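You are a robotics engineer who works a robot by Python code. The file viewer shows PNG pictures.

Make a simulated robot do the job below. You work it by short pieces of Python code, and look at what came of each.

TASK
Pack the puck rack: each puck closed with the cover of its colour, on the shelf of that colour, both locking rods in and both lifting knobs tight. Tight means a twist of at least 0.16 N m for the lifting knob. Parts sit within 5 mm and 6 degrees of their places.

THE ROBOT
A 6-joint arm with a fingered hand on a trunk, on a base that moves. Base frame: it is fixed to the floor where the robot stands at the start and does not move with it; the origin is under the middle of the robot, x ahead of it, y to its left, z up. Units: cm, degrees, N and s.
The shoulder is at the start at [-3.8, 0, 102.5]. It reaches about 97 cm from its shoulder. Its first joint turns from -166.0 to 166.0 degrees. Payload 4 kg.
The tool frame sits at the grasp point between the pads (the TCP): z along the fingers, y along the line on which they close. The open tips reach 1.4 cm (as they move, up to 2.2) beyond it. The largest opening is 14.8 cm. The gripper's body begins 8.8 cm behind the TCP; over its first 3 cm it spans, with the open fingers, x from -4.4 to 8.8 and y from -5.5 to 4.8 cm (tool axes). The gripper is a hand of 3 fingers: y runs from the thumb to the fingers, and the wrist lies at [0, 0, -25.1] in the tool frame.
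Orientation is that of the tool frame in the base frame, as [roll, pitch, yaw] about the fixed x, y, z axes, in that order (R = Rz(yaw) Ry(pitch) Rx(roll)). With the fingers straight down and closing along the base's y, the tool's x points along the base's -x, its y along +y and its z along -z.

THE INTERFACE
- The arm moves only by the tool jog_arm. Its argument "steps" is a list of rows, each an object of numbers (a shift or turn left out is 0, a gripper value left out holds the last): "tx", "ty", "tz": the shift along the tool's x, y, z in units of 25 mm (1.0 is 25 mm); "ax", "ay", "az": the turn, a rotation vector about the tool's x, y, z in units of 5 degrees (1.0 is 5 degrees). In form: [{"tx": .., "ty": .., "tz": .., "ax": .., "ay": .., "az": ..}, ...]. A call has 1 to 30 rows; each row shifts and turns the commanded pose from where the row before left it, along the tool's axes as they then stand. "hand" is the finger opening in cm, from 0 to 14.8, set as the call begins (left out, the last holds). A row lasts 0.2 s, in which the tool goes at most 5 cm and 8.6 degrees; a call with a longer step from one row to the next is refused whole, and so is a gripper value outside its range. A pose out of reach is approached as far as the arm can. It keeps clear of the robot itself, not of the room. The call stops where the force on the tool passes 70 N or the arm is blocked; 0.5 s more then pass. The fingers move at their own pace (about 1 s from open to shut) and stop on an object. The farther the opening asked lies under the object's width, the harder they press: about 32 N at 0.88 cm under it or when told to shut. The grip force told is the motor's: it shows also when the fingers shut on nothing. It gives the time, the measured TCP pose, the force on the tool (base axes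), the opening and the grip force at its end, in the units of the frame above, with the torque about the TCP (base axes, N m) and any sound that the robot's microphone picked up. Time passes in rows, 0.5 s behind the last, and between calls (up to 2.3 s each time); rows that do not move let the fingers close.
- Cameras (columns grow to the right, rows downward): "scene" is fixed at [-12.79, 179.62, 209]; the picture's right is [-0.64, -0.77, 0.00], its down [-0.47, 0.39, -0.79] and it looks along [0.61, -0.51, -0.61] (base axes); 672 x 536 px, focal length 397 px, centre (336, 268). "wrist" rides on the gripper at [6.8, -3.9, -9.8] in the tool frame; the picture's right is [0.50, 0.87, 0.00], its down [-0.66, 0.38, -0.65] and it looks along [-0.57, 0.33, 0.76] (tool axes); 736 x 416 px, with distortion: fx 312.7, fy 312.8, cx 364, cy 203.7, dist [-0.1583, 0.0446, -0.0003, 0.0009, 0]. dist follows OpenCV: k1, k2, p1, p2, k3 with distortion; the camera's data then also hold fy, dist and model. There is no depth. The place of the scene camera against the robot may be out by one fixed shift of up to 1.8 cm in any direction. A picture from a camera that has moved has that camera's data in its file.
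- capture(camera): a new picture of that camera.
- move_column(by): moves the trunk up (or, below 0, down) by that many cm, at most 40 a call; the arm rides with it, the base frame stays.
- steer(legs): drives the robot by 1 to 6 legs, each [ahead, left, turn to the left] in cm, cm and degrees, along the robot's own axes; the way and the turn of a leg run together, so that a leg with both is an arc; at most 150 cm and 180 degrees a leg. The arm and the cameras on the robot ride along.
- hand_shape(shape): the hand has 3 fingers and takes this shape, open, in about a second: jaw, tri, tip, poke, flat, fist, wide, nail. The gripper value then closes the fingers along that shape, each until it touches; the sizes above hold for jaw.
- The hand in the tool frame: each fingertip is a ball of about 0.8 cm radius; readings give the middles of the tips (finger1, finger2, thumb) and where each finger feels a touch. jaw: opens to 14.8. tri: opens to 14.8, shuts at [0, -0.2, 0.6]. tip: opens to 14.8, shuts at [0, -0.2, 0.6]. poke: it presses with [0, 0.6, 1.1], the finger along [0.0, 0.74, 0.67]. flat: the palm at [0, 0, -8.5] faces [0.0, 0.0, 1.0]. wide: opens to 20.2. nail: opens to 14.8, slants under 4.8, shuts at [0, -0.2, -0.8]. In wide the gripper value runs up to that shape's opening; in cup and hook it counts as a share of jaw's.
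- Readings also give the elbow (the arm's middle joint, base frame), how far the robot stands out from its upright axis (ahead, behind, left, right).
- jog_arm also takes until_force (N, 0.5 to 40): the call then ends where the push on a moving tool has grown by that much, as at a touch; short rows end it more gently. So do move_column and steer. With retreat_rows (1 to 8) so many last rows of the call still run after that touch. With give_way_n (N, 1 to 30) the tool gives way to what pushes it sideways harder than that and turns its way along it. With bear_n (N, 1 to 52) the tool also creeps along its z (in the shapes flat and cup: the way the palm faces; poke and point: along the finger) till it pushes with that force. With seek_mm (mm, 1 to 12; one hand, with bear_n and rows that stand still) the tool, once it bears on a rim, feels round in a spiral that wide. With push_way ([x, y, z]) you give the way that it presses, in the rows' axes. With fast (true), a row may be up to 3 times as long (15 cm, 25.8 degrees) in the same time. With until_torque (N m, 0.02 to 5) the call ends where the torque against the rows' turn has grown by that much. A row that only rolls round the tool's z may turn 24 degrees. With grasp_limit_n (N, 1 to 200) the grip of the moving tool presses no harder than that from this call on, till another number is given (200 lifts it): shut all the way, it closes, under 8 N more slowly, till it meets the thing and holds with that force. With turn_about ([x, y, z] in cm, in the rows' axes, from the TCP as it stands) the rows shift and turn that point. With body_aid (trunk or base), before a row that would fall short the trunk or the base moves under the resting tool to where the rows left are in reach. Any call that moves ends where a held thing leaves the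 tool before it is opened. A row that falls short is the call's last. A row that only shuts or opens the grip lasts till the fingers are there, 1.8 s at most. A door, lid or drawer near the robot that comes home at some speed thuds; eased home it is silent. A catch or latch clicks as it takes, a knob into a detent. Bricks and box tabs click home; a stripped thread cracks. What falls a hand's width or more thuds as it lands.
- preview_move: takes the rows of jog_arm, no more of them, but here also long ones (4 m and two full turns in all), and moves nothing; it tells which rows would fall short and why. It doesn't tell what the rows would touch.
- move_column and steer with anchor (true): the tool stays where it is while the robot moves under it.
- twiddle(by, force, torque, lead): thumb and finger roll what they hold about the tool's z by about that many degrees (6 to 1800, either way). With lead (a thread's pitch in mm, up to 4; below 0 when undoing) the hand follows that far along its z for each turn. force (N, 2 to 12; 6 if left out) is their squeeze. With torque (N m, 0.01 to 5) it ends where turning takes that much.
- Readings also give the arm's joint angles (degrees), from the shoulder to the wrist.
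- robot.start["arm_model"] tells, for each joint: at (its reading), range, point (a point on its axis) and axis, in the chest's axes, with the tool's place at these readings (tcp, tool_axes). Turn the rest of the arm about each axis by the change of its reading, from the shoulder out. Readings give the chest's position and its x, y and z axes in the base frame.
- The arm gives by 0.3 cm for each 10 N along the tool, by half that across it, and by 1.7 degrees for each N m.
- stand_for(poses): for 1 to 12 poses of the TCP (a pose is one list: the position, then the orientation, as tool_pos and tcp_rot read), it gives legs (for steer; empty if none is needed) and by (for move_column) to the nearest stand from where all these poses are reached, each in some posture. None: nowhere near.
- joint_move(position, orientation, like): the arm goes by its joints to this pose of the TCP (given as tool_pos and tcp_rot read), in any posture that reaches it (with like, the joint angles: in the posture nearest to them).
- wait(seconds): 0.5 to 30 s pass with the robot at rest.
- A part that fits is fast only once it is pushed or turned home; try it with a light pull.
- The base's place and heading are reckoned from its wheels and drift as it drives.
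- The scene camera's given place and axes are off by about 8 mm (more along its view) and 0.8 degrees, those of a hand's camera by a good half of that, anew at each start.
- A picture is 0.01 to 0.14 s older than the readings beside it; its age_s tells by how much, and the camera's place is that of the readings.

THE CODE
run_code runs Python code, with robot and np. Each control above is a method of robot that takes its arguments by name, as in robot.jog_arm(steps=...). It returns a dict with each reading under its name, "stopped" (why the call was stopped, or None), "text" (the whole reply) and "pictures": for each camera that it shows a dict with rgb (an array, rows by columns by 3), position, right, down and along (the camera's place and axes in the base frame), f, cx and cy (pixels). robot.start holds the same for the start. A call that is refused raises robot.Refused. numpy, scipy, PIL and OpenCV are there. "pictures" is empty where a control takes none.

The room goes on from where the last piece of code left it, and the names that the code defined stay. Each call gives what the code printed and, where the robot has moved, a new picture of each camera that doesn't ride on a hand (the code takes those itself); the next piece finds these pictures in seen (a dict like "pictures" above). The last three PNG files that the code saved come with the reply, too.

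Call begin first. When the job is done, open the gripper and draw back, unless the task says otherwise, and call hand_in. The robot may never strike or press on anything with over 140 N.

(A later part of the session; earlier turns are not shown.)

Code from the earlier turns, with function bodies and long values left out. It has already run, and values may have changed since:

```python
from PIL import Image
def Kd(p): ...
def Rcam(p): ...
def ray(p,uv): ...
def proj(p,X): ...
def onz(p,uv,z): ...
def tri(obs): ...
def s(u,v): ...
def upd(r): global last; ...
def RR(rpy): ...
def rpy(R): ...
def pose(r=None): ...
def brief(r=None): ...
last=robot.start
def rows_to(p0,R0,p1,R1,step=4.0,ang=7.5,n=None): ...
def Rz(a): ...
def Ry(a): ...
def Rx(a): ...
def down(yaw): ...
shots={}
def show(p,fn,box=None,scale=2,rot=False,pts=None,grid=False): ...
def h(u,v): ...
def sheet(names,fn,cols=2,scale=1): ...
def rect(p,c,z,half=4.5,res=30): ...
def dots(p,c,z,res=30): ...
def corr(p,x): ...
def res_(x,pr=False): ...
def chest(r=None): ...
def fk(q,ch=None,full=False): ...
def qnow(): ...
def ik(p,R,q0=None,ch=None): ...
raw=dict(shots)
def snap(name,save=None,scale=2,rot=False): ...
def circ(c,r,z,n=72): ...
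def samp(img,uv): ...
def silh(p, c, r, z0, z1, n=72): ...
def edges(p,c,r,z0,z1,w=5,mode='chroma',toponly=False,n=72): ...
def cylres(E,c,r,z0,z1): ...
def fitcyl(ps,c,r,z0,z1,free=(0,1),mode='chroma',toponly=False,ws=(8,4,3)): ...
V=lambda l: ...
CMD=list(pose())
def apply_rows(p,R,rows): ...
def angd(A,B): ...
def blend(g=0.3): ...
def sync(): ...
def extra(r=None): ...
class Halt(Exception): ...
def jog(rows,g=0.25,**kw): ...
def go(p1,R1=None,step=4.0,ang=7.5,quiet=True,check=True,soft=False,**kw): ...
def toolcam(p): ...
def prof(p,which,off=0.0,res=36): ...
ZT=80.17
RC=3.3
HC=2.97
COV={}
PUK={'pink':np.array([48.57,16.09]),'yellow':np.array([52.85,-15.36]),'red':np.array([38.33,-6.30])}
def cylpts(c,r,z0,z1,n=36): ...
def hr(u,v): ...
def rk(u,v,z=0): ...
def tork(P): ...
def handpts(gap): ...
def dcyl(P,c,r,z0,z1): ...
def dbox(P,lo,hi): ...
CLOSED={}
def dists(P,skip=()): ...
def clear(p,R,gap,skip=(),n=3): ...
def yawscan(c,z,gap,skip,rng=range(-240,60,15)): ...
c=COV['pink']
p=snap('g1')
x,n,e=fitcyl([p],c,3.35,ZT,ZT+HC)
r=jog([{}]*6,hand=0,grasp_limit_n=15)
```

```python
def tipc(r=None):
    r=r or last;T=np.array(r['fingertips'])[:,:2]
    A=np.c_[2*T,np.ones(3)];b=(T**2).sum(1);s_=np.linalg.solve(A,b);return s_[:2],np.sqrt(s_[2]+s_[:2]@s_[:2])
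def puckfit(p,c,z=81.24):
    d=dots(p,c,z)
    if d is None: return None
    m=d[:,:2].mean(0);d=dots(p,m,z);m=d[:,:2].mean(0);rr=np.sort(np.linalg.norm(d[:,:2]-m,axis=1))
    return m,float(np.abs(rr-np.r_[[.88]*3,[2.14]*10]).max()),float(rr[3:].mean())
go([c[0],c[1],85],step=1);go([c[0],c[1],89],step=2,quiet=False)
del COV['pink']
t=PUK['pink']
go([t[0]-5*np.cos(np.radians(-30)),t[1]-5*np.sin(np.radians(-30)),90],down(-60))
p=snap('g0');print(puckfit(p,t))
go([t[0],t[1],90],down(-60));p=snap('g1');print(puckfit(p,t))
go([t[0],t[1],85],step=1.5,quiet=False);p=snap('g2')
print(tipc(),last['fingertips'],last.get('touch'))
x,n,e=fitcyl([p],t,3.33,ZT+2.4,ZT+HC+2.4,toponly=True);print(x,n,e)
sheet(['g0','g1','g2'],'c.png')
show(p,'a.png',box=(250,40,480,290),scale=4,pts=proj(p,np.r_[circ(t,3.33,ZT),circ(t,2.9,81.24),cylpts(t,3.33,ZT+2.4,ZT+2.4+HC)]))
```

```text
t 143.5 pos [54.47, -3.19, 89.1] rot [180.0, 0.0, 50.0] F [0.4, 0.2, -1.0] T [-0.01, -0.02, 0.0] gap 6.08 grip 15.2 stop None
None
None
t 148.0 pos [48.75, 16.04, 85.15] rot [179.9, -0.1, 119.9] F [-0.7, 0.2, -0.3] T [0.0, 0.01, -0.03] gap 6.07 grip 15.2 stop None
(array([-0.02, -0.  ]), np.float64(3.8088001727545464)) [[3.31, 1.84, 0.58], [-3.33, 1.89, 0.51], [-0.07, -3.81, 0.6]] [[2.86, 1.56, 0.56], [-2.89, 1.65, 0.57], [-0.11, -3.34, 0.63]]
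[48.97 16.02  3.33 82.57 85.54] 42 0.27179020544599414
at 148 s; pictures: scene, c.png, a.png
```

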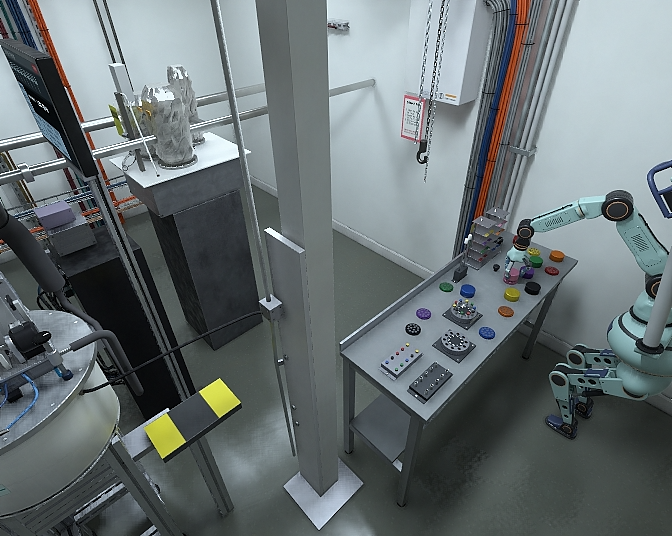

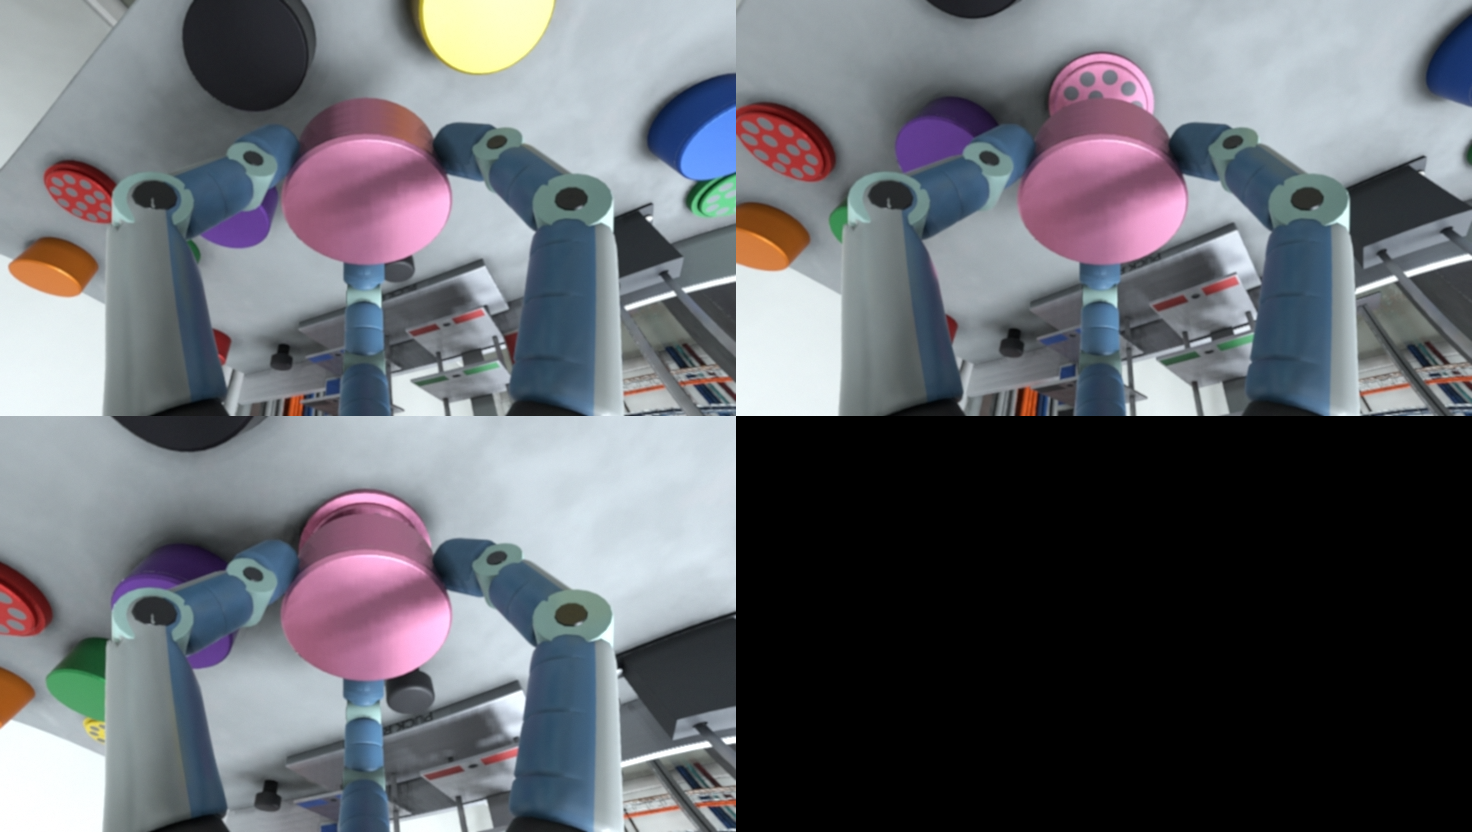

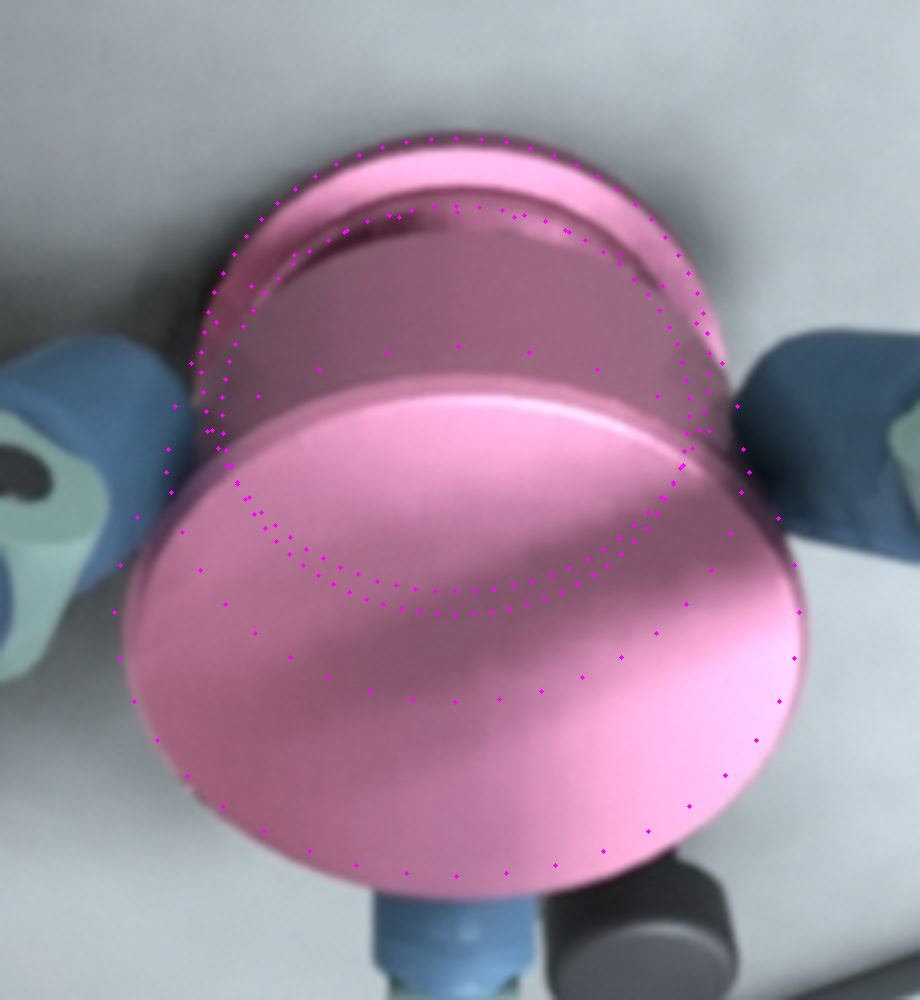

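```python
def handcam(p):
    # camera in a frame fixed to the tool, turned so that z is up (x=-tool x, y=tool y)
    q=toolcam(p);M=np.diag([-1.,1,-1])
    for k in('position','right','down','along'): q[k]=M@q[k]
    return q
for nm in('g0','g1','g2'):
    q=handcam(raw[nm])
    print(nm,fitcyl([q],(0,0),3.33,-2.4,0.56,free=(0,1,2,3,4),ws=(8,4,3)),fitcyl([q],(0,0),3.33,-2.4,0.56,free=(0,1,3,4),ws=(8,4,3)))
q=handcam(raw['g0']);x,n,e=fitcyl([q],(0,0),3.33,-2.4,0.56,free=(0,1,3,4),ws=(8,4,3))
show(q,'a.png',box=(250,70,480,290),scale=4,pts=proj(q,cylpts(x[:2],*x[2:])))
def campose(p):
    # tool pose implied by a raw picture's camera data
    Rn=np.array([[0.5,0.866,0],[-0.656,0.378,-0.6535],[-0.5655,0.3276,0.7568]]).T
    u,s_,vt=np.linalg.svd(Rn);Rn=u@vt
    R=Rcam(p)@Rn.T;return p['position']-R@np.array([6.80,-3.94,-9.84]),R
for nm in('g0','g1','g2'):
    a,B=campose(raw[nm]);print(a,rpy(B),raw[nm]['tcp'][0],rpy(raw[nm]['tcp'][1]))
print(CMD[0],rpy(CMD[1]),fk(qnow())[0])
```

```text
g0 (array([  9.55,   5.92,   7.85, -19.41, -11.98]), 65, 0.25858489687970143) (array([ 0.  ,  0.12,  3.33, -2.66,  0.49]), 65, 0.25859443153274453)
g1 (array([-0.48, -0.17,  3.11, -1.78,  1.1 ]), 54, 0.39353657762136646) (array([-0.02,  0.1 ,  3.33, -2.58,  0.51]), 54, 0.39353947201495904)
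g2 (array([ 13.36,   8.19,   9.76, -27.55, -17.02]), 45, 0.3074801311316351) (array([-0.07,  0.06,  3.33, -3.04,  0.55]), 45, 0.3074766033680277)
[44.12 18.58 90.05] [-179.94    0.03  120.12] [44.2  18.66 90.03] [-180.    0.  120.]
[48.58 16.05 90.05] [-179.87   -0.16  119.86] [48.5  16.07 90.05] [179.9  -0.2 119.9]
[48.74 16.   85.13] [179.99  -0.03 119.9 ] [48.75 16.04 85.15] [179.9  -0.1 119.9]
[48.61 16.08 85.04] [179.96  -0.06 119.96] [48.72 16.03 85.01]
at 148 s; pictures: a.png
```

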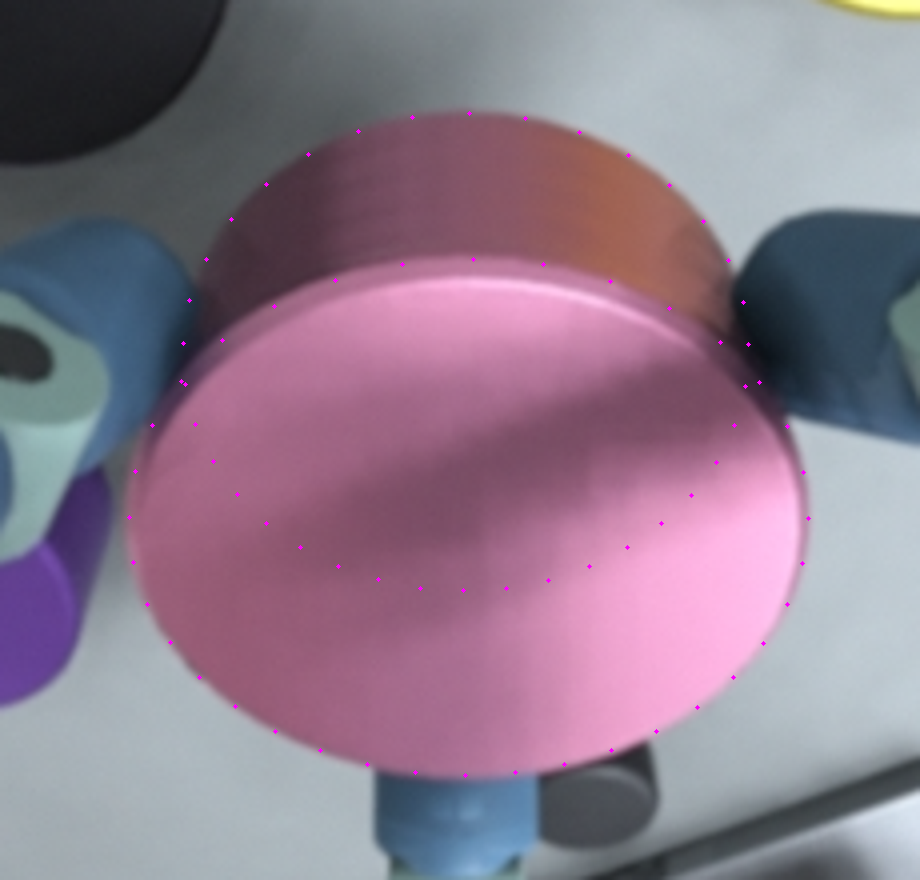

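```python
def rel(d,n=1,**kw):
    d=np.array(d,float);t_=CMD[1].T@d/2.5/n
    return jog([dict(tx=float(t_[0]),ty=float(t_[1]),tz=float(t_[2]))]*n,**kw)
def trim(xy,z=None,tol=0.06,it=3):
    for i in range(it):
        p,R=pose();d=np.r_[np.array(xy)[:2]-p[:2],0 if z is None else z-p[2]]
        if np.linalg.norm(d)<tol: break
        rel(d*0.85)
    return pose()[0]
go([t[0],t[1],84.3],step=1);print(trim(t))
for i in range(8):
    r=rel([0,0,-0.2],until_force=4);brief()
    if r['stopped']: break
print(extra())
p=snap('g0');show(p,'a.png',box=(250,40,480,290),scale=4)
```

```text
[48.47 16.14 84.4 ]
t 150.8 pos [48.52, 16.13, 84.2] rot [179.9, -0.1, 119.9] F [0.6, -0.2, -1.0] T [-0.01, 0.0, 0.02] gap 6.07 grip 14.9 stop None
t 151.5 pos [48.49, 16.17, 83.98] rot [179.9, -0.1, 119.9] F [0.3, 0.6, 0.7] T [0.0, 0.03, -0.01] gap 6.07 grip 15.6 stop None
t 152.1 pos [48.44, 16.14, 83.7] rot [179.9, -0.1, 119.9] F [0.5, -0.7, -0.3] T [-0.01, 0.0, 0.02] gap 6.07 grip 14.8 stop None
t 152.7 pos [48.52, 16.09, 83.49] rot [179.9, -0.1, 119.9] F [1.3, 0.2, 0.1] T [0.02, -0.04, -0.01] gap 6.07 grip 15.0 stop None
t 153.3 pos [48.44, 16.03, 83.28] rot [179.9, -0.1, 119.9] F [0.6, -0.1, -0.9] T [-0.04, 0.04, 0.01] gap 6.07 grip 15.1 stop None
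t 154.3 pos [48.43, 16.04, 83.28] rot [179.9, -0.1, 119.9] F [1.4, -0.6, -0.6] T [-0.02, 0.01, 0.03] gap 6.07 grip 15.6 stop stopped in row 1: the force on the tool changed by as much as was asked; the commanded pose now lies on the row's line, as far along as the tool got
['touch: [[2.89, 1.53, 0.6], [-3.03, 1.55, 0.7], [-0.16, -3.38, 0.59]]', "joints allow a turn about the tool's z of: [180.0, -160.0]", 'heard: snap', "stopped in row 1: the force on the tool changed by as much as was asked; the commanded pose now lies on the row's line, as far along as the tool got"]
at 154 s; pictures: scene, a.png
```

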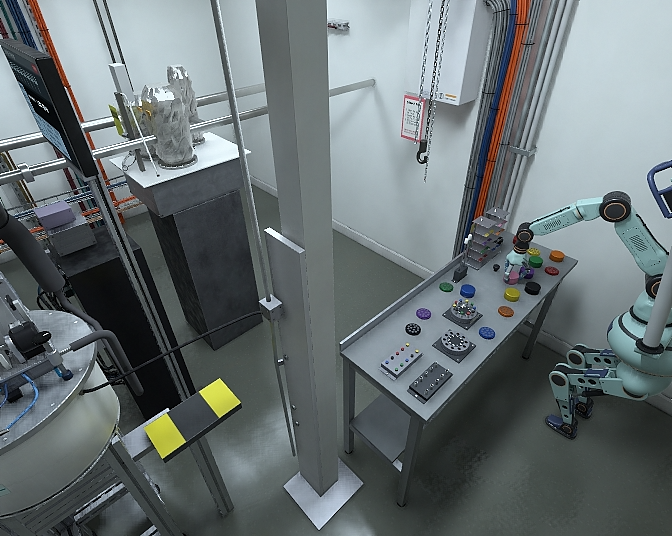

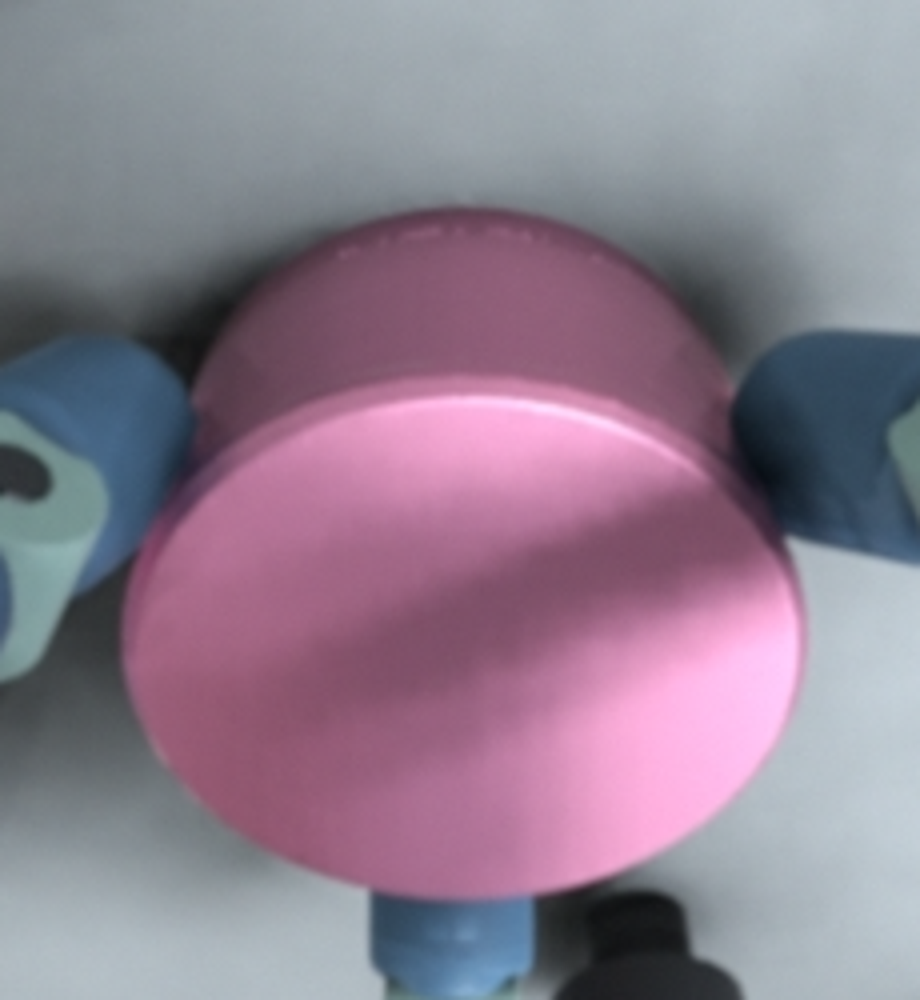

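```python
for i in range(6):
    r=rel([0,0,-0.15]);brief();print([l for l in extra() if 'heard' in l])
    if r['wrist_force'][2]>10: break
p0=pose()[0]
rel([0,0,2.0],n=4);r=upd(robot.wait(seconds=1));print(r['wrist_force'],r.get('mean force'),r['tool_pos'])
p=snap('g1');show(p,'a.png',box=(250,40,480,290),scale=4)
q=handcam(raw['g1']);print(fitcyl([q],(0,0),3.33,-3.1,0.56,free=(0,1,3,4),ws=(8,4,3)))
```

```text
t 154.6 pos [48.43, 16.04, 83.27] rot [179.9, -0.1, 119.9] F [-0.6, 1.2, 2.6] T [-0.03, 0.02, -0.01] gap 6.07 grip 15.2 stop None
[]
t 155.0 pos [48.43, 16.04, 83.25] rot [179.9, -0.1, 119.9] F [0.0, -0.4, 5.9] T [-0.07, 0.06, 0.01] gap 6.07 grip 15.6 stop None
[]
t 155.4 pos [48.46, 16.09, 83.29] rot [-180.0, 0.0, 119.9] F [0.4, -0.6, 8.9] T [-0.09, 0.04, 0.0] gap 6.07 grip 14.3 stop None
[]
t 155.8 pos [48.46, 16.1, 83.26] rot [179.9, 0.0, 119.9] F [-0.5, 0.5, 10.8] T [-0.09, 0.06, -0.05] gap 6.09 grip 15.3 stop None
[]
[-0.1, 0.7, -1.0] [-0.16, 0.4, -1.4] [48.5, 16.14, 84.64]
(array([-0.04,  0.01,  3.33, -3.31,  0.55]), 62, 0.26121167641776477)
at 158 s; pictures: scene, a.png
```

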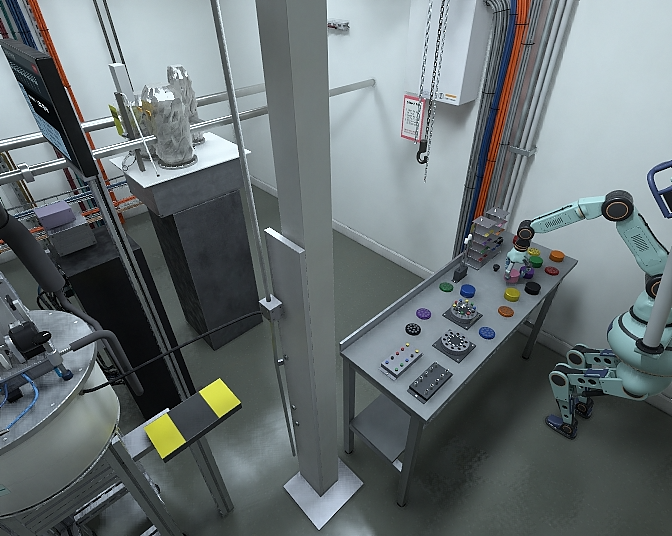

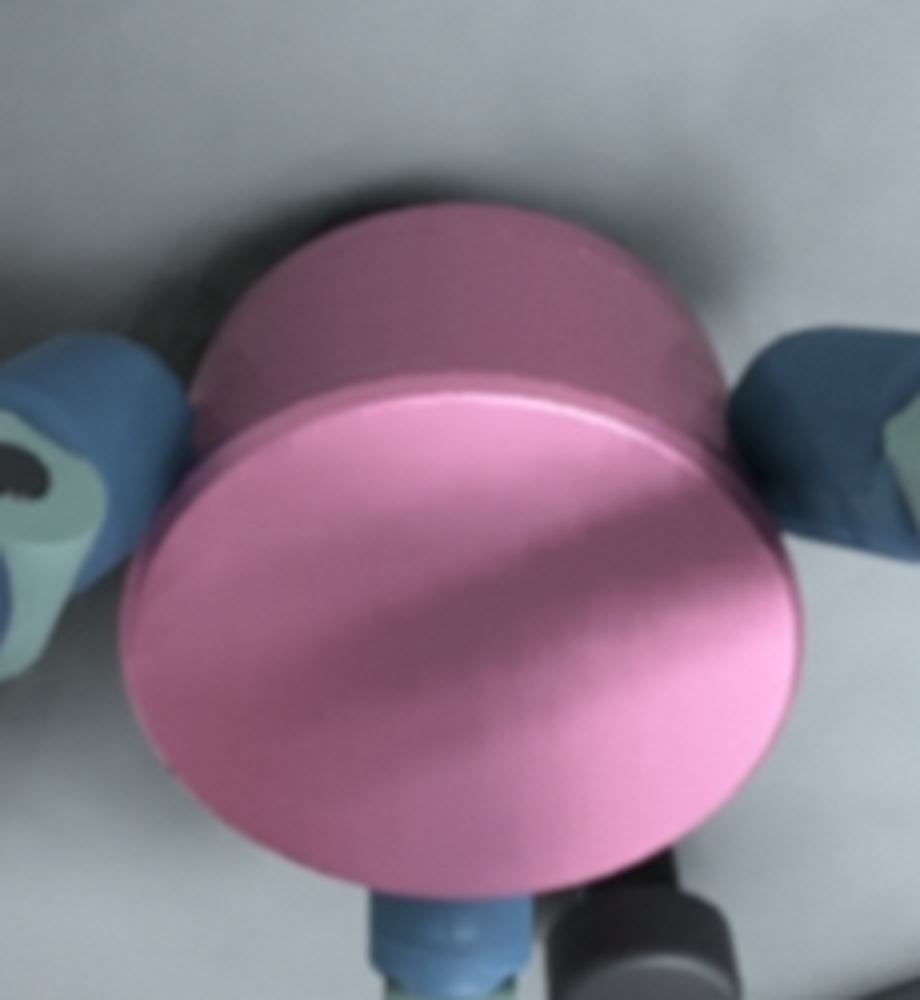

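```python
ZT=80.05;HC=3.08;RC=3.33;HX=3.78
def heard(r=None): return [l for l in extra(r) if 'heard' in l]
def setdown(zexp,op=8.6,up=8):
    p=pose()[0]
    if p[2]>zexp+0.7: go([CMD[0][0],CMD[0][1],zexp+0.5],step=1.5,until_force=6)
    for i in range(8):
        r=rel([0,0,-0.2],until_force=2.5)
        if r['stopped'] or r['wrist_force'][2]>2: break
    else: raise Halt('no touch')
    pz=pose()[0];print('set down at',pz,r['wrist_force'],heard())
    jog([{}]*5,hand=op)
    go([CMD[0][0],CMD[0][1],pz[2]+4],step=1.5,until_force=6)
    if up>4: go([CMD[0][0],CMD[0][1],pz[2]+up],step=3)
    return pz
def bestyaw(c,z,skip,gap=8.8,near=None,rng=np.arange(-200,40,10)):
    out=[]
    for y in rng:
        cl=min(clear(np.r_[c[:2],z+dz],down(y),gap,tuple(skip)+('table',),1)[0][0] for dz in (0,3,6,10))
        out.append((min(cl,2.0)-(0 if near is None else abs(y-near)*0.004),cl,int(y)))
    b=max(out);return b[2],b[1]
def curyaw():
    y=(rpy(CMD[1])[2]-180)%360
    return y-360 if y>70 else y
def goyaw(p,yaw,step=4,**kw):
    # upright hand; turn the way that the last joint allows
    y0=curyaw();p0=CMD[0].copy();n=int(np.ceil(abs(yaw-y0)/150)) or 1
    for i in range(1,n+1): r=go(p0+(np.array(p)-p0)*i/n,down(y0+(yaw-y0)*i/n),step=step,**kw)
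    return r
def pick_top(c,name,ztop,mode='chroma',ztcp=None,yaw=None,grip=15,hover=91):
    c=np.array(c[:2],float);ztcp=ztcp or ztop-0.55
    if yaw is None:
        yaw,cl=bestyaw(c,ztcp,[name],near=curyaw());print('yaw',yaw,'clear',cl)
        if cl<0.7: raise Halt('tight')
    goyaw([c[0],c[1],hover],yaw,hand=8.8)
    for z in (hover,ztop+3):
        go([c[0],c[1],z],step=2.5)
        p=snap('pk');x,n,e=fitcyl([p],c,RC,ZT,ztop,mode=mode);print(' seen',x[:2],n,round(e,2))
        if np.linalg.norm(x[:2]-c)>0.9 or e>1.0 or n<30: show(p,'a.png',pts=proj(p,cylpts(c,RC,ZT,ztop)));raise Halt('not where expected')
        c=x[:2] if z==hover else (c+x[:2])/2
    go([c[0],c[1],ztcp],step=1,until_force=6)
    p=snap('pk');x,n,e=fitcyl([p],c,RC,ZT,ztop,mode=mode)
    if np.linalg.norm(x[:2]-c)>0.6 or e>1.3: show(p,'a.png',pts=proj(p,cylpts(c,RC,ZT,ztop)));raise Halt('moved %s %s'%(x,e))
    r=jog([{}]*5,hand=0,grasp_limit_n=grip);print(' gap',r['finger_gap'],tipc(),heard())
    if not 5.7<r['finger_gap']<6.5: raise Halt('bad grip')
    zg=pose()[0][2]
    go([CMD[0][0],CMD[0][1],zg+2],step=1);go([CMD[0][0],CMD[0][1],zg+7.5],step=3)
    if not 5.7<last['finger_gap']<6.5: raise Halt('lost')
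    return zg
def look_puck(t,yaw,z=90):
    # camera side of the hand over the puck, so that the held cover does not hide it
    d=down(yaw)@np.array([.866,-.5,0]);pp=np.r_[t-2.8*d[:2],z]
    goyaw(pp,yaw);p=snap('lp');f=puckfit(p,t);print(' puck',f)
    if f is None or f[1]>0.15: show(p,'a.png');raise Halt('puck not seen')
    return f[0]
def put_cover(k,zg,yaw=None,look=True):
    t=PUK[k]
    if yaw is None:
        yaw,cl=bestyaw(t,zg+.7,['P'+k],near=curyaw());print('yaw',yaw,'clear',cl)
        if cl<0.7: raise Halt('tight')
    if look:
        t2=look_puck(t,yaw)
        if np.linalg.norm(t2-t)>0.8: raise Halt('puck moved')
        t=(t+t2)/2 if np.linalg.norm(t2-t)<0.25 else t2
    goyaw([t[0],t[1],zg+4],yaw,step=3)
    o=(CMD[1]@np.r_[tipc()[0],0])[:2]
    go([t[0]-o[0],t[1]-o[1],zg+1.7],step=1.2,until_force=5);print(' trim',trim(t-o),t)
    hs=[]
    for i in range(12):
        r=rel([0,0,-0.2],until_force=4);hs+=heard()
        if r['stopped'] or r['wrist_force'][2]>3: break
    z1=pose()[0][2];print(' touch at',round(z1-zg,2),r['wrist_force'],hs)
    if z1-zg>0.95: raise Halt('on the rim')
    for i in range(6):
        r=rel([0,0,-0.15]);hs+=heard()
        if r['wrist_force'][2]>9: break
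    z1=pose()[0][2];print(' pressed at',round(z1-zg,2),r['wrist_force'],hs)
    rel([0,0,1.8],n=4);r=upd(robot.wait(seconds=1));print(' weight',r.get('mean force'))
    p=snap('cl_'+k);q=handcam(raw['cl_'+k]);print(' in hand',fitcyl([q],(0,0),3.33,-3.2,0.55,free=(0,1,3,4),mode='dark' if k=='black' else 'chroma'))
    show(p,'b.png',box=(250,40,480,290),scale=3)
    del PUK[k]
    return z1
pz=setdown(83.27);del PUK['pink'];CLOSED['pink']=pz[:2]
zg=pick_top(COV['yellow'],'Cyellow',ZT+HC);del COV['yellow']
p=snap('g0','a.png')
```

```text
set down at [48.42 16.06 83.4 ] [-0.5, 0.3, 1.0] []
yaw -60 clear 2.09
 seen [41.57 26.91] 65 0.24
 seen [41.6  26.78] 64 0.26
 gap 6.17 (array([0.03, 0.06]), np.float64(3.8007457505765525)) []
at 174 s; pictures: scene, a.png
```

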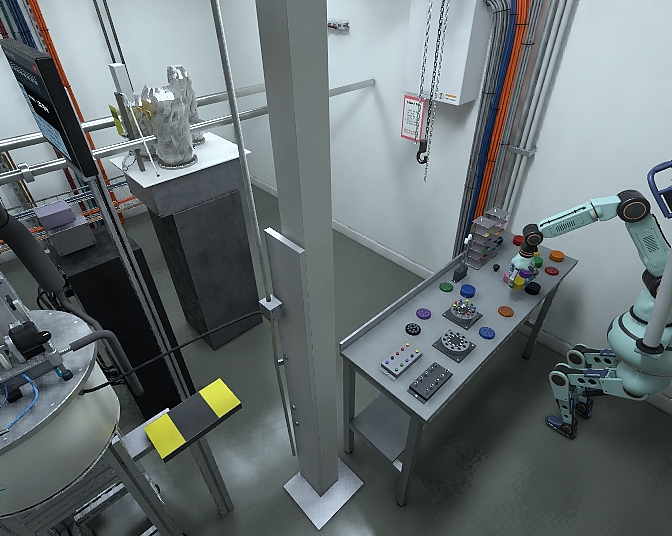

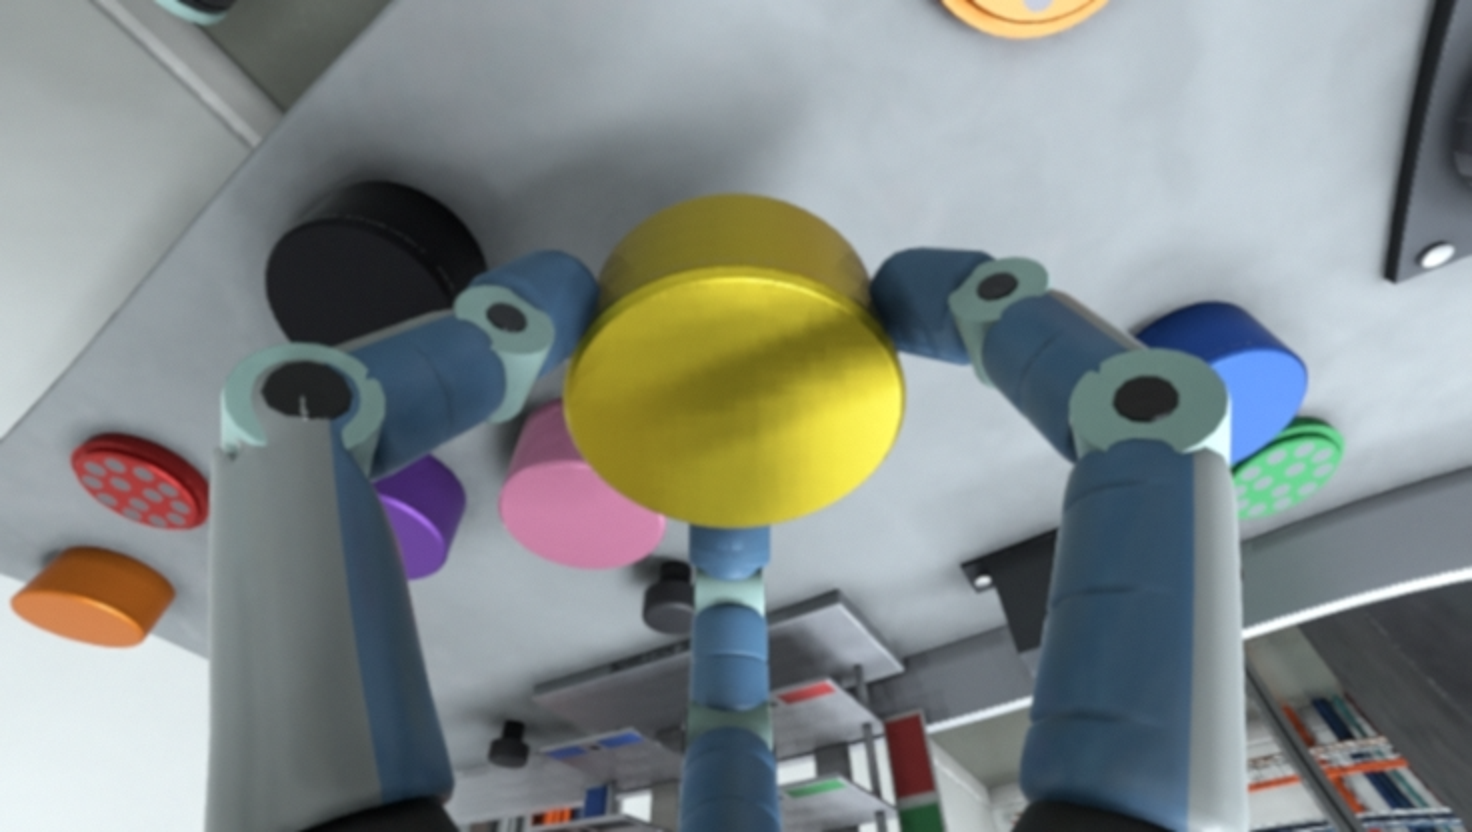

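```python
def look_puck(t,yaw,z=95):
    d=down(yaw)@np.array([.866,-.5,0]);pp=np.r_[t-2.1*d[:2],z]
    goyaw(pp,yaw);p=snap('lp');f=puckfit(p,t);print(' puck',f)
    if f is None or f[1]>0.15: show(p,'a.png');raise Halt('puck not seen')
    return f[0]
z1=put_cover('yellow',zg)
```

```text
yaw -90 clear 2.26
 puck (array([ 52.84, -15.41]), 0.027988178935222763, 2.1484811818772873)
 trim [ 52.76 -15.43  84.45] [ 52.85 -15.39]
 touch at 0.83 [1.9, 0.6, 3.8] ['heard: snap']
 pressed at 0.58 [0.7, -0.4, 11.6] ['heard: snap']
 weight [0.22, 0.1, -1.42]
 in hand (array([-0.05, -0.02,  3.33, -3.41,  0.53]), 65, 0.2617179050335061)
at 187 s; pictures: scene, b.png
```

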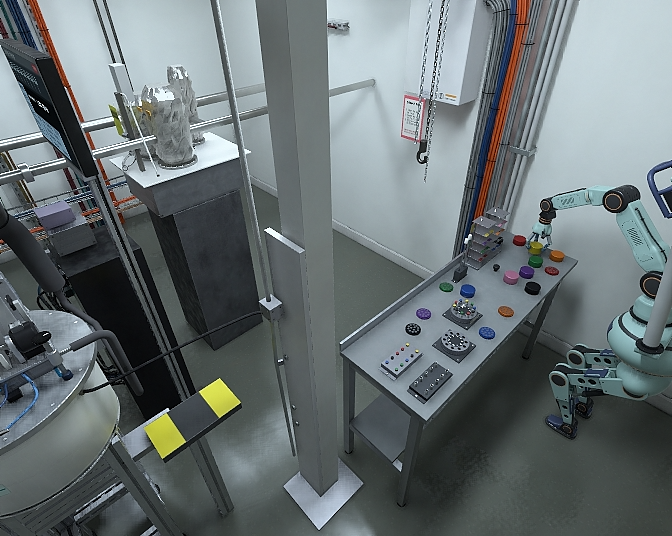

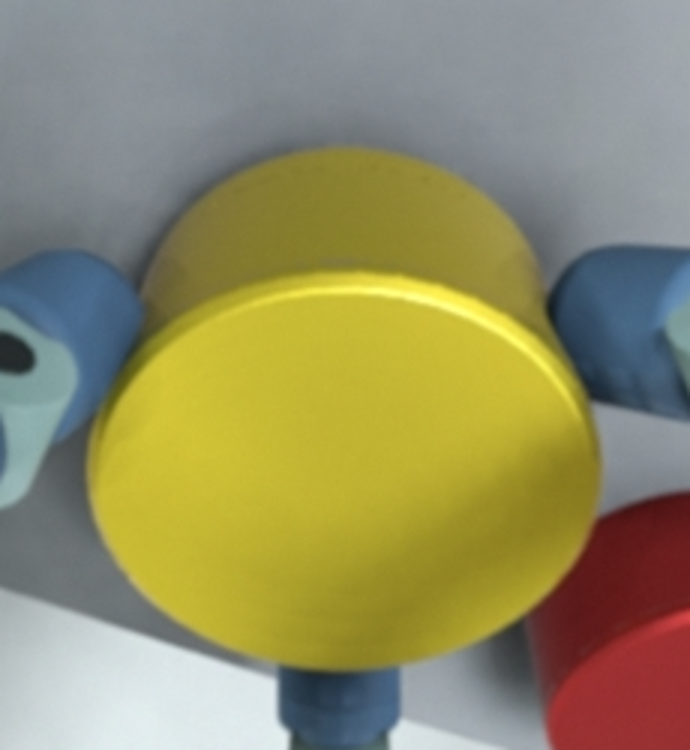

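```python
pz=setdown(z1);CLOSED['yellow']=pz[:2]
c=COV['red'];yaw,cl=bestyaw(c,82.6,['Cred'],near=curyaw());print(yaw,cl)
for z in (91,82.6): print(ik(np.r_[c,z],down(yaw)))
zg=pick_top(c,'Cred',ZT+HC,hover=89.5);del COV['red']
z1=put_cover('red',zg)
```

```text
set down at [ 52.69 -15.38  83.45] [1.0, -0.3, -0.3] []
-70 2.47
(array([ 15.96,  49.88,  38.78,   2.99,  80.95, -36.16]), np.float64(5.6161891767523325e-12))
(array([ 15.59,  53.41,  45.65,   3.06,  70.55, -36.34]), np.float64(2.8549567795334647e-13))
yaw -70 clear 2.46
 seen [ 62.89 -17.92] 64 0.26
 seen [ 63.04 -17.93] 65 0.5
 gap 6.07 (array([-0.07,  0.14]), np.float64(3.812722438328959)) []
yaw -80 clear 2.79
ERR 0.42 0.2 ['touch: [[2.78, 1.68, 0.63], [-3.0, 1.81, 0.56], [-0.01, -3.15, 0.6]]', "joints allow a turn about the tool's z of: [190.0, -150.0]"]
 puck (array([38.4 , -6.29]), 0.0514935918363415, 2.1723926389076618)
 trim [38.21 -6.24 84.19] [38.36 -6.29]
 touch at 0.79 [0.1, 1.4, 1.4] ['heard: snap']
 pressed at 0.67 [-0.4, 0.4, 11.1] ['heard: snap']
 weight [-0.18, 0.21, -1.14]
 in hand (array([ 0.03,  0.14,  3.33, -3.14,  0.67]), 65, 0.27367488103244325)
at 215 s; pictures: scene, b.png
```

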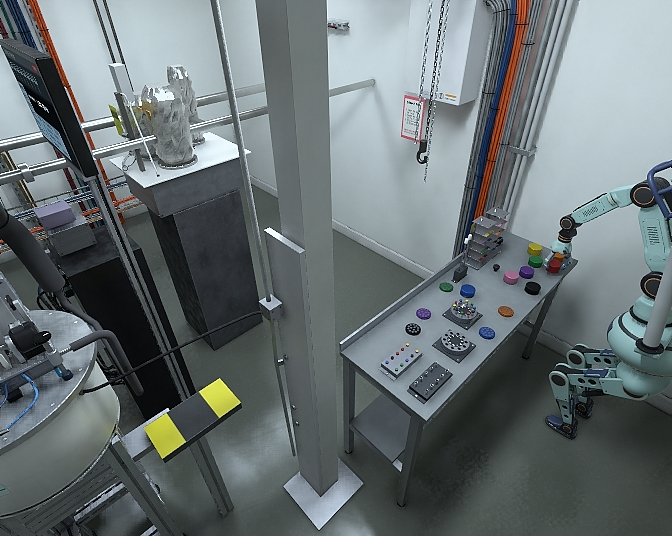

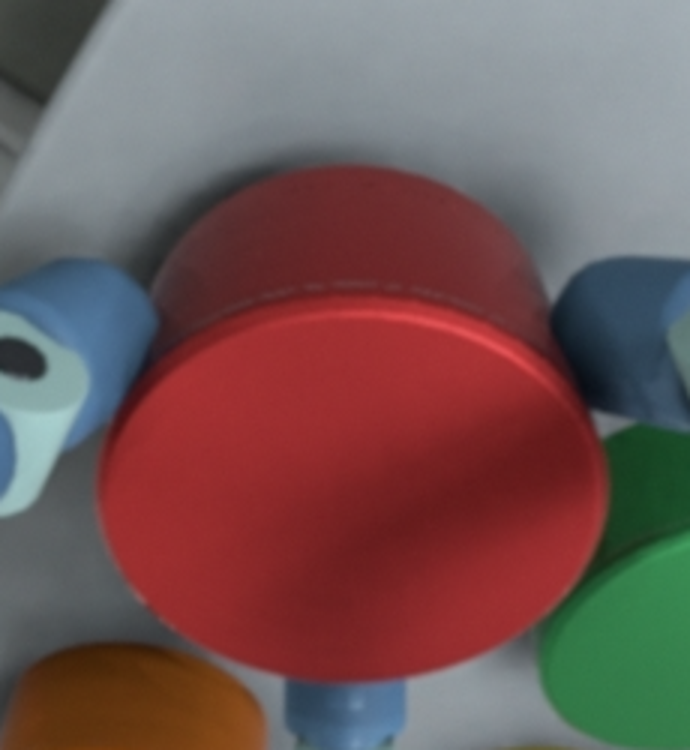

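```python
pz=setdown(z1);CLOSED['red']=pz[:2]
goyaw([42,20,102],-30,hand=14.8)
views=[([44,32,100],down(0)),([42,40,104],down(20)),([40,42,100],down(-50)),([46,36,98],down(-10))]
for i,(p,R) in enumerate(views):
    go(p,R);snap('d%d'%i)
sheet(['d%d'%i for i in range(4)],'c.png')
```

```text
set down at [38.32 -6.37 83.34] [0.3, -0.1, 0.9] []
at 231 s; pictures: scene, c.png
```

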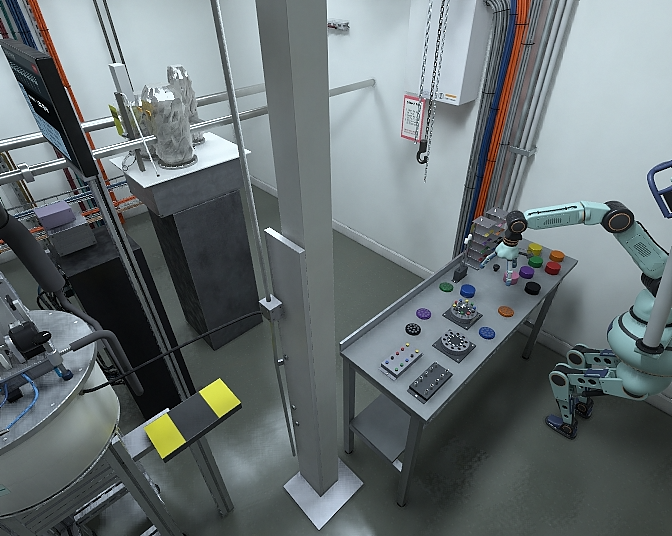

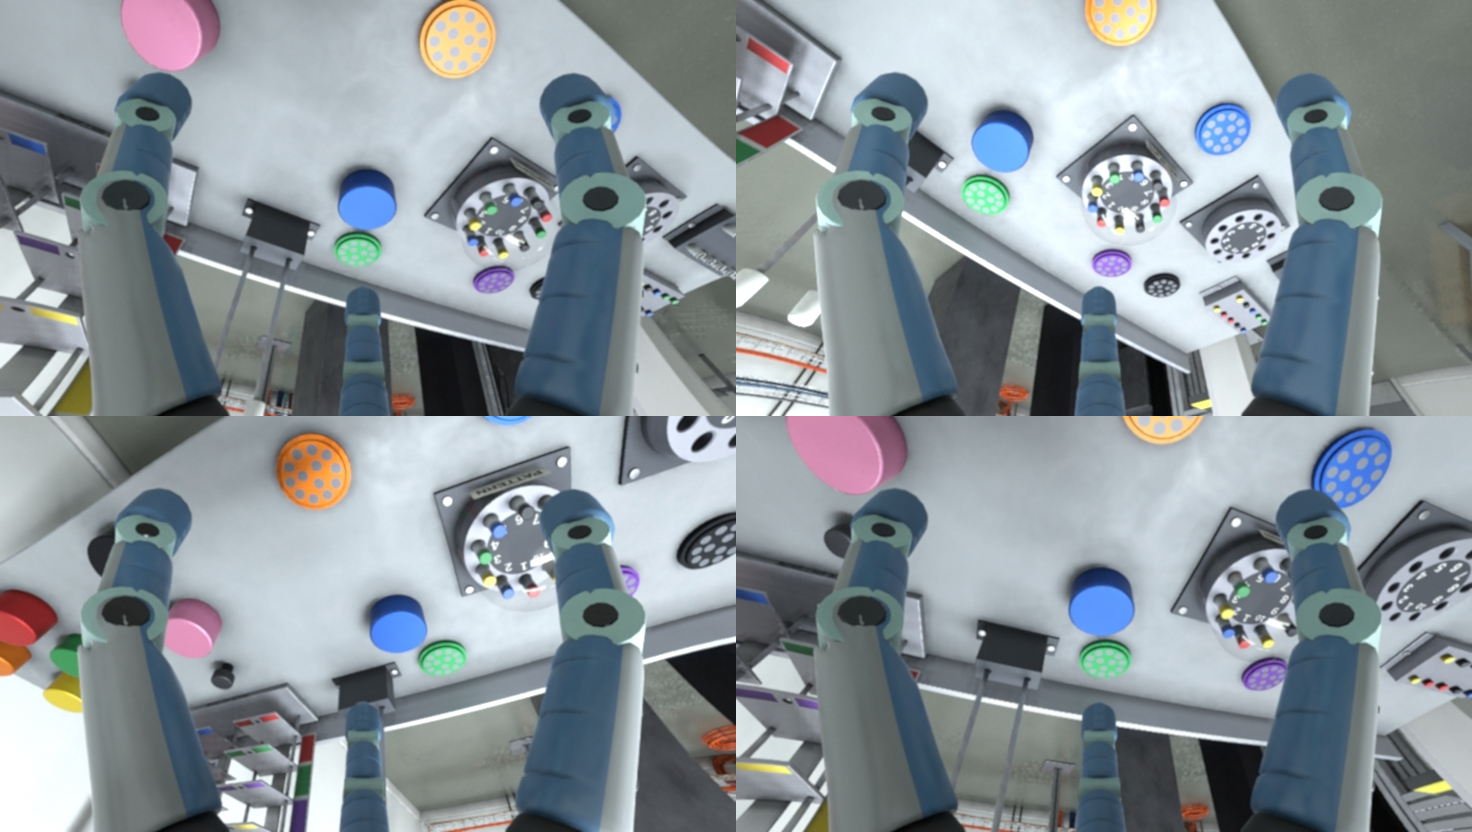

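```python
Dd=[shots['d%d'%i] for i in range(4)]
for k,l in {'orange':[(0,(457,40)),(2,(314,56))],'blue':[(1,(487,129)),(3,(617,54))],'green':[(0,(358,250)),(1,(249,196)),(2,(442,244)),(3,(369,245))],'purple':[(0,(493,281)),(1,(376,264)),(3,(529,259))],'black':[(1,(426,286)),(2,(712,126))]}.items():
    fs=[]
    for i,uv in l:
        c0=onz(Dd[i],uv,81.24)[:2];f=puckfit(Dd[i],c0);print(k,i,c0,f)
        if f is not None and f[1]<0.15: fs.append(f[0])
    PUK[k]=np.mean(fs,0) if fs else c0
x,n,e=fitcyl(Dd,onz(Dd[0],(367,205),83.1),RC,ZT,ZT+HC);print(x,n,e);COV['blue']=x[:2]
print('carA corners',onz(Dd[1],(397,115),80.4),onz(Dd[1],(321,176),80.4),onz(Dd[1],(457,184),80.4))
print('carB corners',onz(Dd[1],(521,176),80.4),onz(Dd[1],(444,224),80.4))
print('pin',tri([(Dd[1],(361,191)),(Dd[0],(474,227)),(Dd[3],(491,197))]))
print('rodholes',tri([(Dd[0],(250,247)),(Dd[3],(251,258))]),tri([(Dd[0],(289,260)),(Dd[3],(292,265))]))
print('holder',tri([(Dd[0],(248,199)),(Dd[3],(243,204))]),tri([(Dd[0],(320,224)),(Dd[3],(324,219))]))
print('edge',onz(Dd[0],(560,8),ZT),onz(Dd[0],(720,147),ZT),onz(Dd[2],(200,40),ZT),'lip',onz(Dd[3],(420,290),ZT))
show(Dd[1],'a.png',box=(300,90,560,340),scale=5,rot=True)
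print(PUK,COV)
```

```text
orange 0 [37.88 37.86] (array([37.9 , 38.05]), 0.05220385509601355, 2.177069891561098)
orange 2 [37.65 38.29] (array([37.81, 38.05]), 0.024249099927649898, 2.1474226148243183)
blue 1 [36.02 55.4 ] (array([36.12, 55.91]), 0.08840220323604697, 2.1879137926096406)
blue 3 [36.07 55.56] (array([36.24, 55.87]), 0.04951349288992146, 2.1469602721946246)
green 0 [65.6  43.94] (array([66.19, 44.14]), 0.16641168792455385, 2.2229211230323416)
green 1 [65.68 43.95] (array([66.1 , 44.05]), 0.1434651948036807, 2.215739726866304)
green 2 [65.61 44.07] (array([66.04, 44.1 ]), 0.15072133445707925, 2.215318732623867)
green 3 [65.7  43.95] (array([66.11, 44.09]), 0.12521419788328325, 2.2017684259250943)
purple 0 [61.45 66.29] (array([60.97, 65.88]), 0.7521859070128505, 2.315036621354135)
purple 1 [61.2  66.39] (array([61.63, 66.81]), 0.13570354129383633, 2.178784389112846)
purple 3 [61.17 66.12] (array([60.94, 66.23]), 0.7475735374992731, 2.3354215757792374)
black 1 [58.2  77.21] (array([58.55, 77.79]), 0.08654849900621508, 2.147225442764616)
Traceback (most recent call last):
  File "code31", line 6, in <module>
    c0=onz(Dd[i],uv,81.24)[:2];f=puckfit(Dd[i],c0);print(k,i,c0,f)
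                                 ~~~~~~~^^^^^^^^^^
  File "code23", line 8, in puckfit
    m=d[:,:2].mean(0);d=dots(p,m,z);m=d[:,:2].mean(0);rr=np.sort(np.linalg.norm(d[:,:2]-m,axis=1))
                                      ~^^^^^^
TypeError: 'NoneType' object is not subscriptable
at 231 s; pictures: none, as the robot has not moved
```

```python
def puckfit(p,c,z=81.24):
    d=dots(p,c,z)
    if d is None: return None
    d=dots(p,d[:,:2].mean(0),z)
    if d is None: return None
    m=d[:,:2].mean(0);rr=np.sort(np.linalg.norm(d[:,:2]-m,axis=1))
    return m,float(np.abs(rr-np.r_[[.88]*3,[2.14]*10]).max()),float(rr[3:].mean())
PUK['black']=np.array([58.4,77.5]);PUK['purple']=np.array([61.4,66.5]);PUK['green']=np.array([65.9,44.05])
x,n,e=fitcyl(Dd,onz(Dd[0],(367,205),83.1),RC,ZT,ZT+HC);print(x,n,e);COV['blue']=x[:2]
print('carA corners',onz(Dd[1],(397,115),80.4),onz(Dd[1],(321,176),80.4),onz(Dd[1],(457,184),80.4))
print('carB corners',onz(Dd[1],(521,176),80.4),onz(Dd[1],(444,224),80.4))
print('pin',tri([(Dd[1],(361,191)),(Dd[0],(474,227)),(Dd[3],(491,197))]))
print('rodholes',tri([(Dd[0],(250,247)),(Dd[3],(251,258))]),tri([(Dd[0],(289,260)),(Dd[3],(292,265))]))
print('holder',tri([(Dd[0],(248,199)),(Dd[3],(243,204))]),tri([(Dd[0],(320,224)),(Dd[3],(324,219))]))
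print('edge',onz(Dd[0],(560,8),ZT),onz(Dd[0],(720,147),ZT),onz(Dd[2],(200,40),ZT),'lip',onz(Dd[3],(420,290),ZT))
show(Dd[1],'a.png',box=(300,90,560,340),scale=5,rot=True)
print(PUK,COV)
Image.fromarray(seen['scene']['rgb']).crop((330,280,672,536)).resize((1368,1024),Image.BICUBIC).save('b.png')
```

```text
[56.98 40.14  3.33 80.05 83.13] 258 0.4887706217329463
carA corners [43.47 47.75 80.4 ] [56.17 48.35 80.4 ] [42.95 60.94 80.4 ]
carB corners [35.31 65.4  80.4 ] [48.15 66.38 80.4 ]
pin (array([50.97, 50.2 , 86.08]), [1.0, 1.5, 0.8])
rodholes (array([69.15, 30.43, 84.43]), [1.2, 1.3]) (array([67.01, 35.16, 85.8 ]), [0.4, 0.4])
holder (array([65.59, 27.88, 79.97]), [0.5, 0.5]) (array([64.89, 37.72, 79.78]), [1.2, 1.3])
edge [30.63 44.22 80.05] [28.76 73.83 80.05] [32.47 28.92 80.05] lip [74.09 55.7  80.05]
{'orange': array([37.86, 38.05]), 'blue': array([36.18, 55.89]), 'green': array([65.9 , 44.05]), 'purple': array([61.4, 66.5]), 'black': array([58.4, 77.5])} {'green': array([47.16, -5.89]), 'purple': array([45.71,  5.89]), 'orange': array([ 42.07, -18.88]), 'black': array([37.63, 15.33]), 'blue': array([56.98, 40.14])}
at 231 s; pictures: a.png, b.png
```

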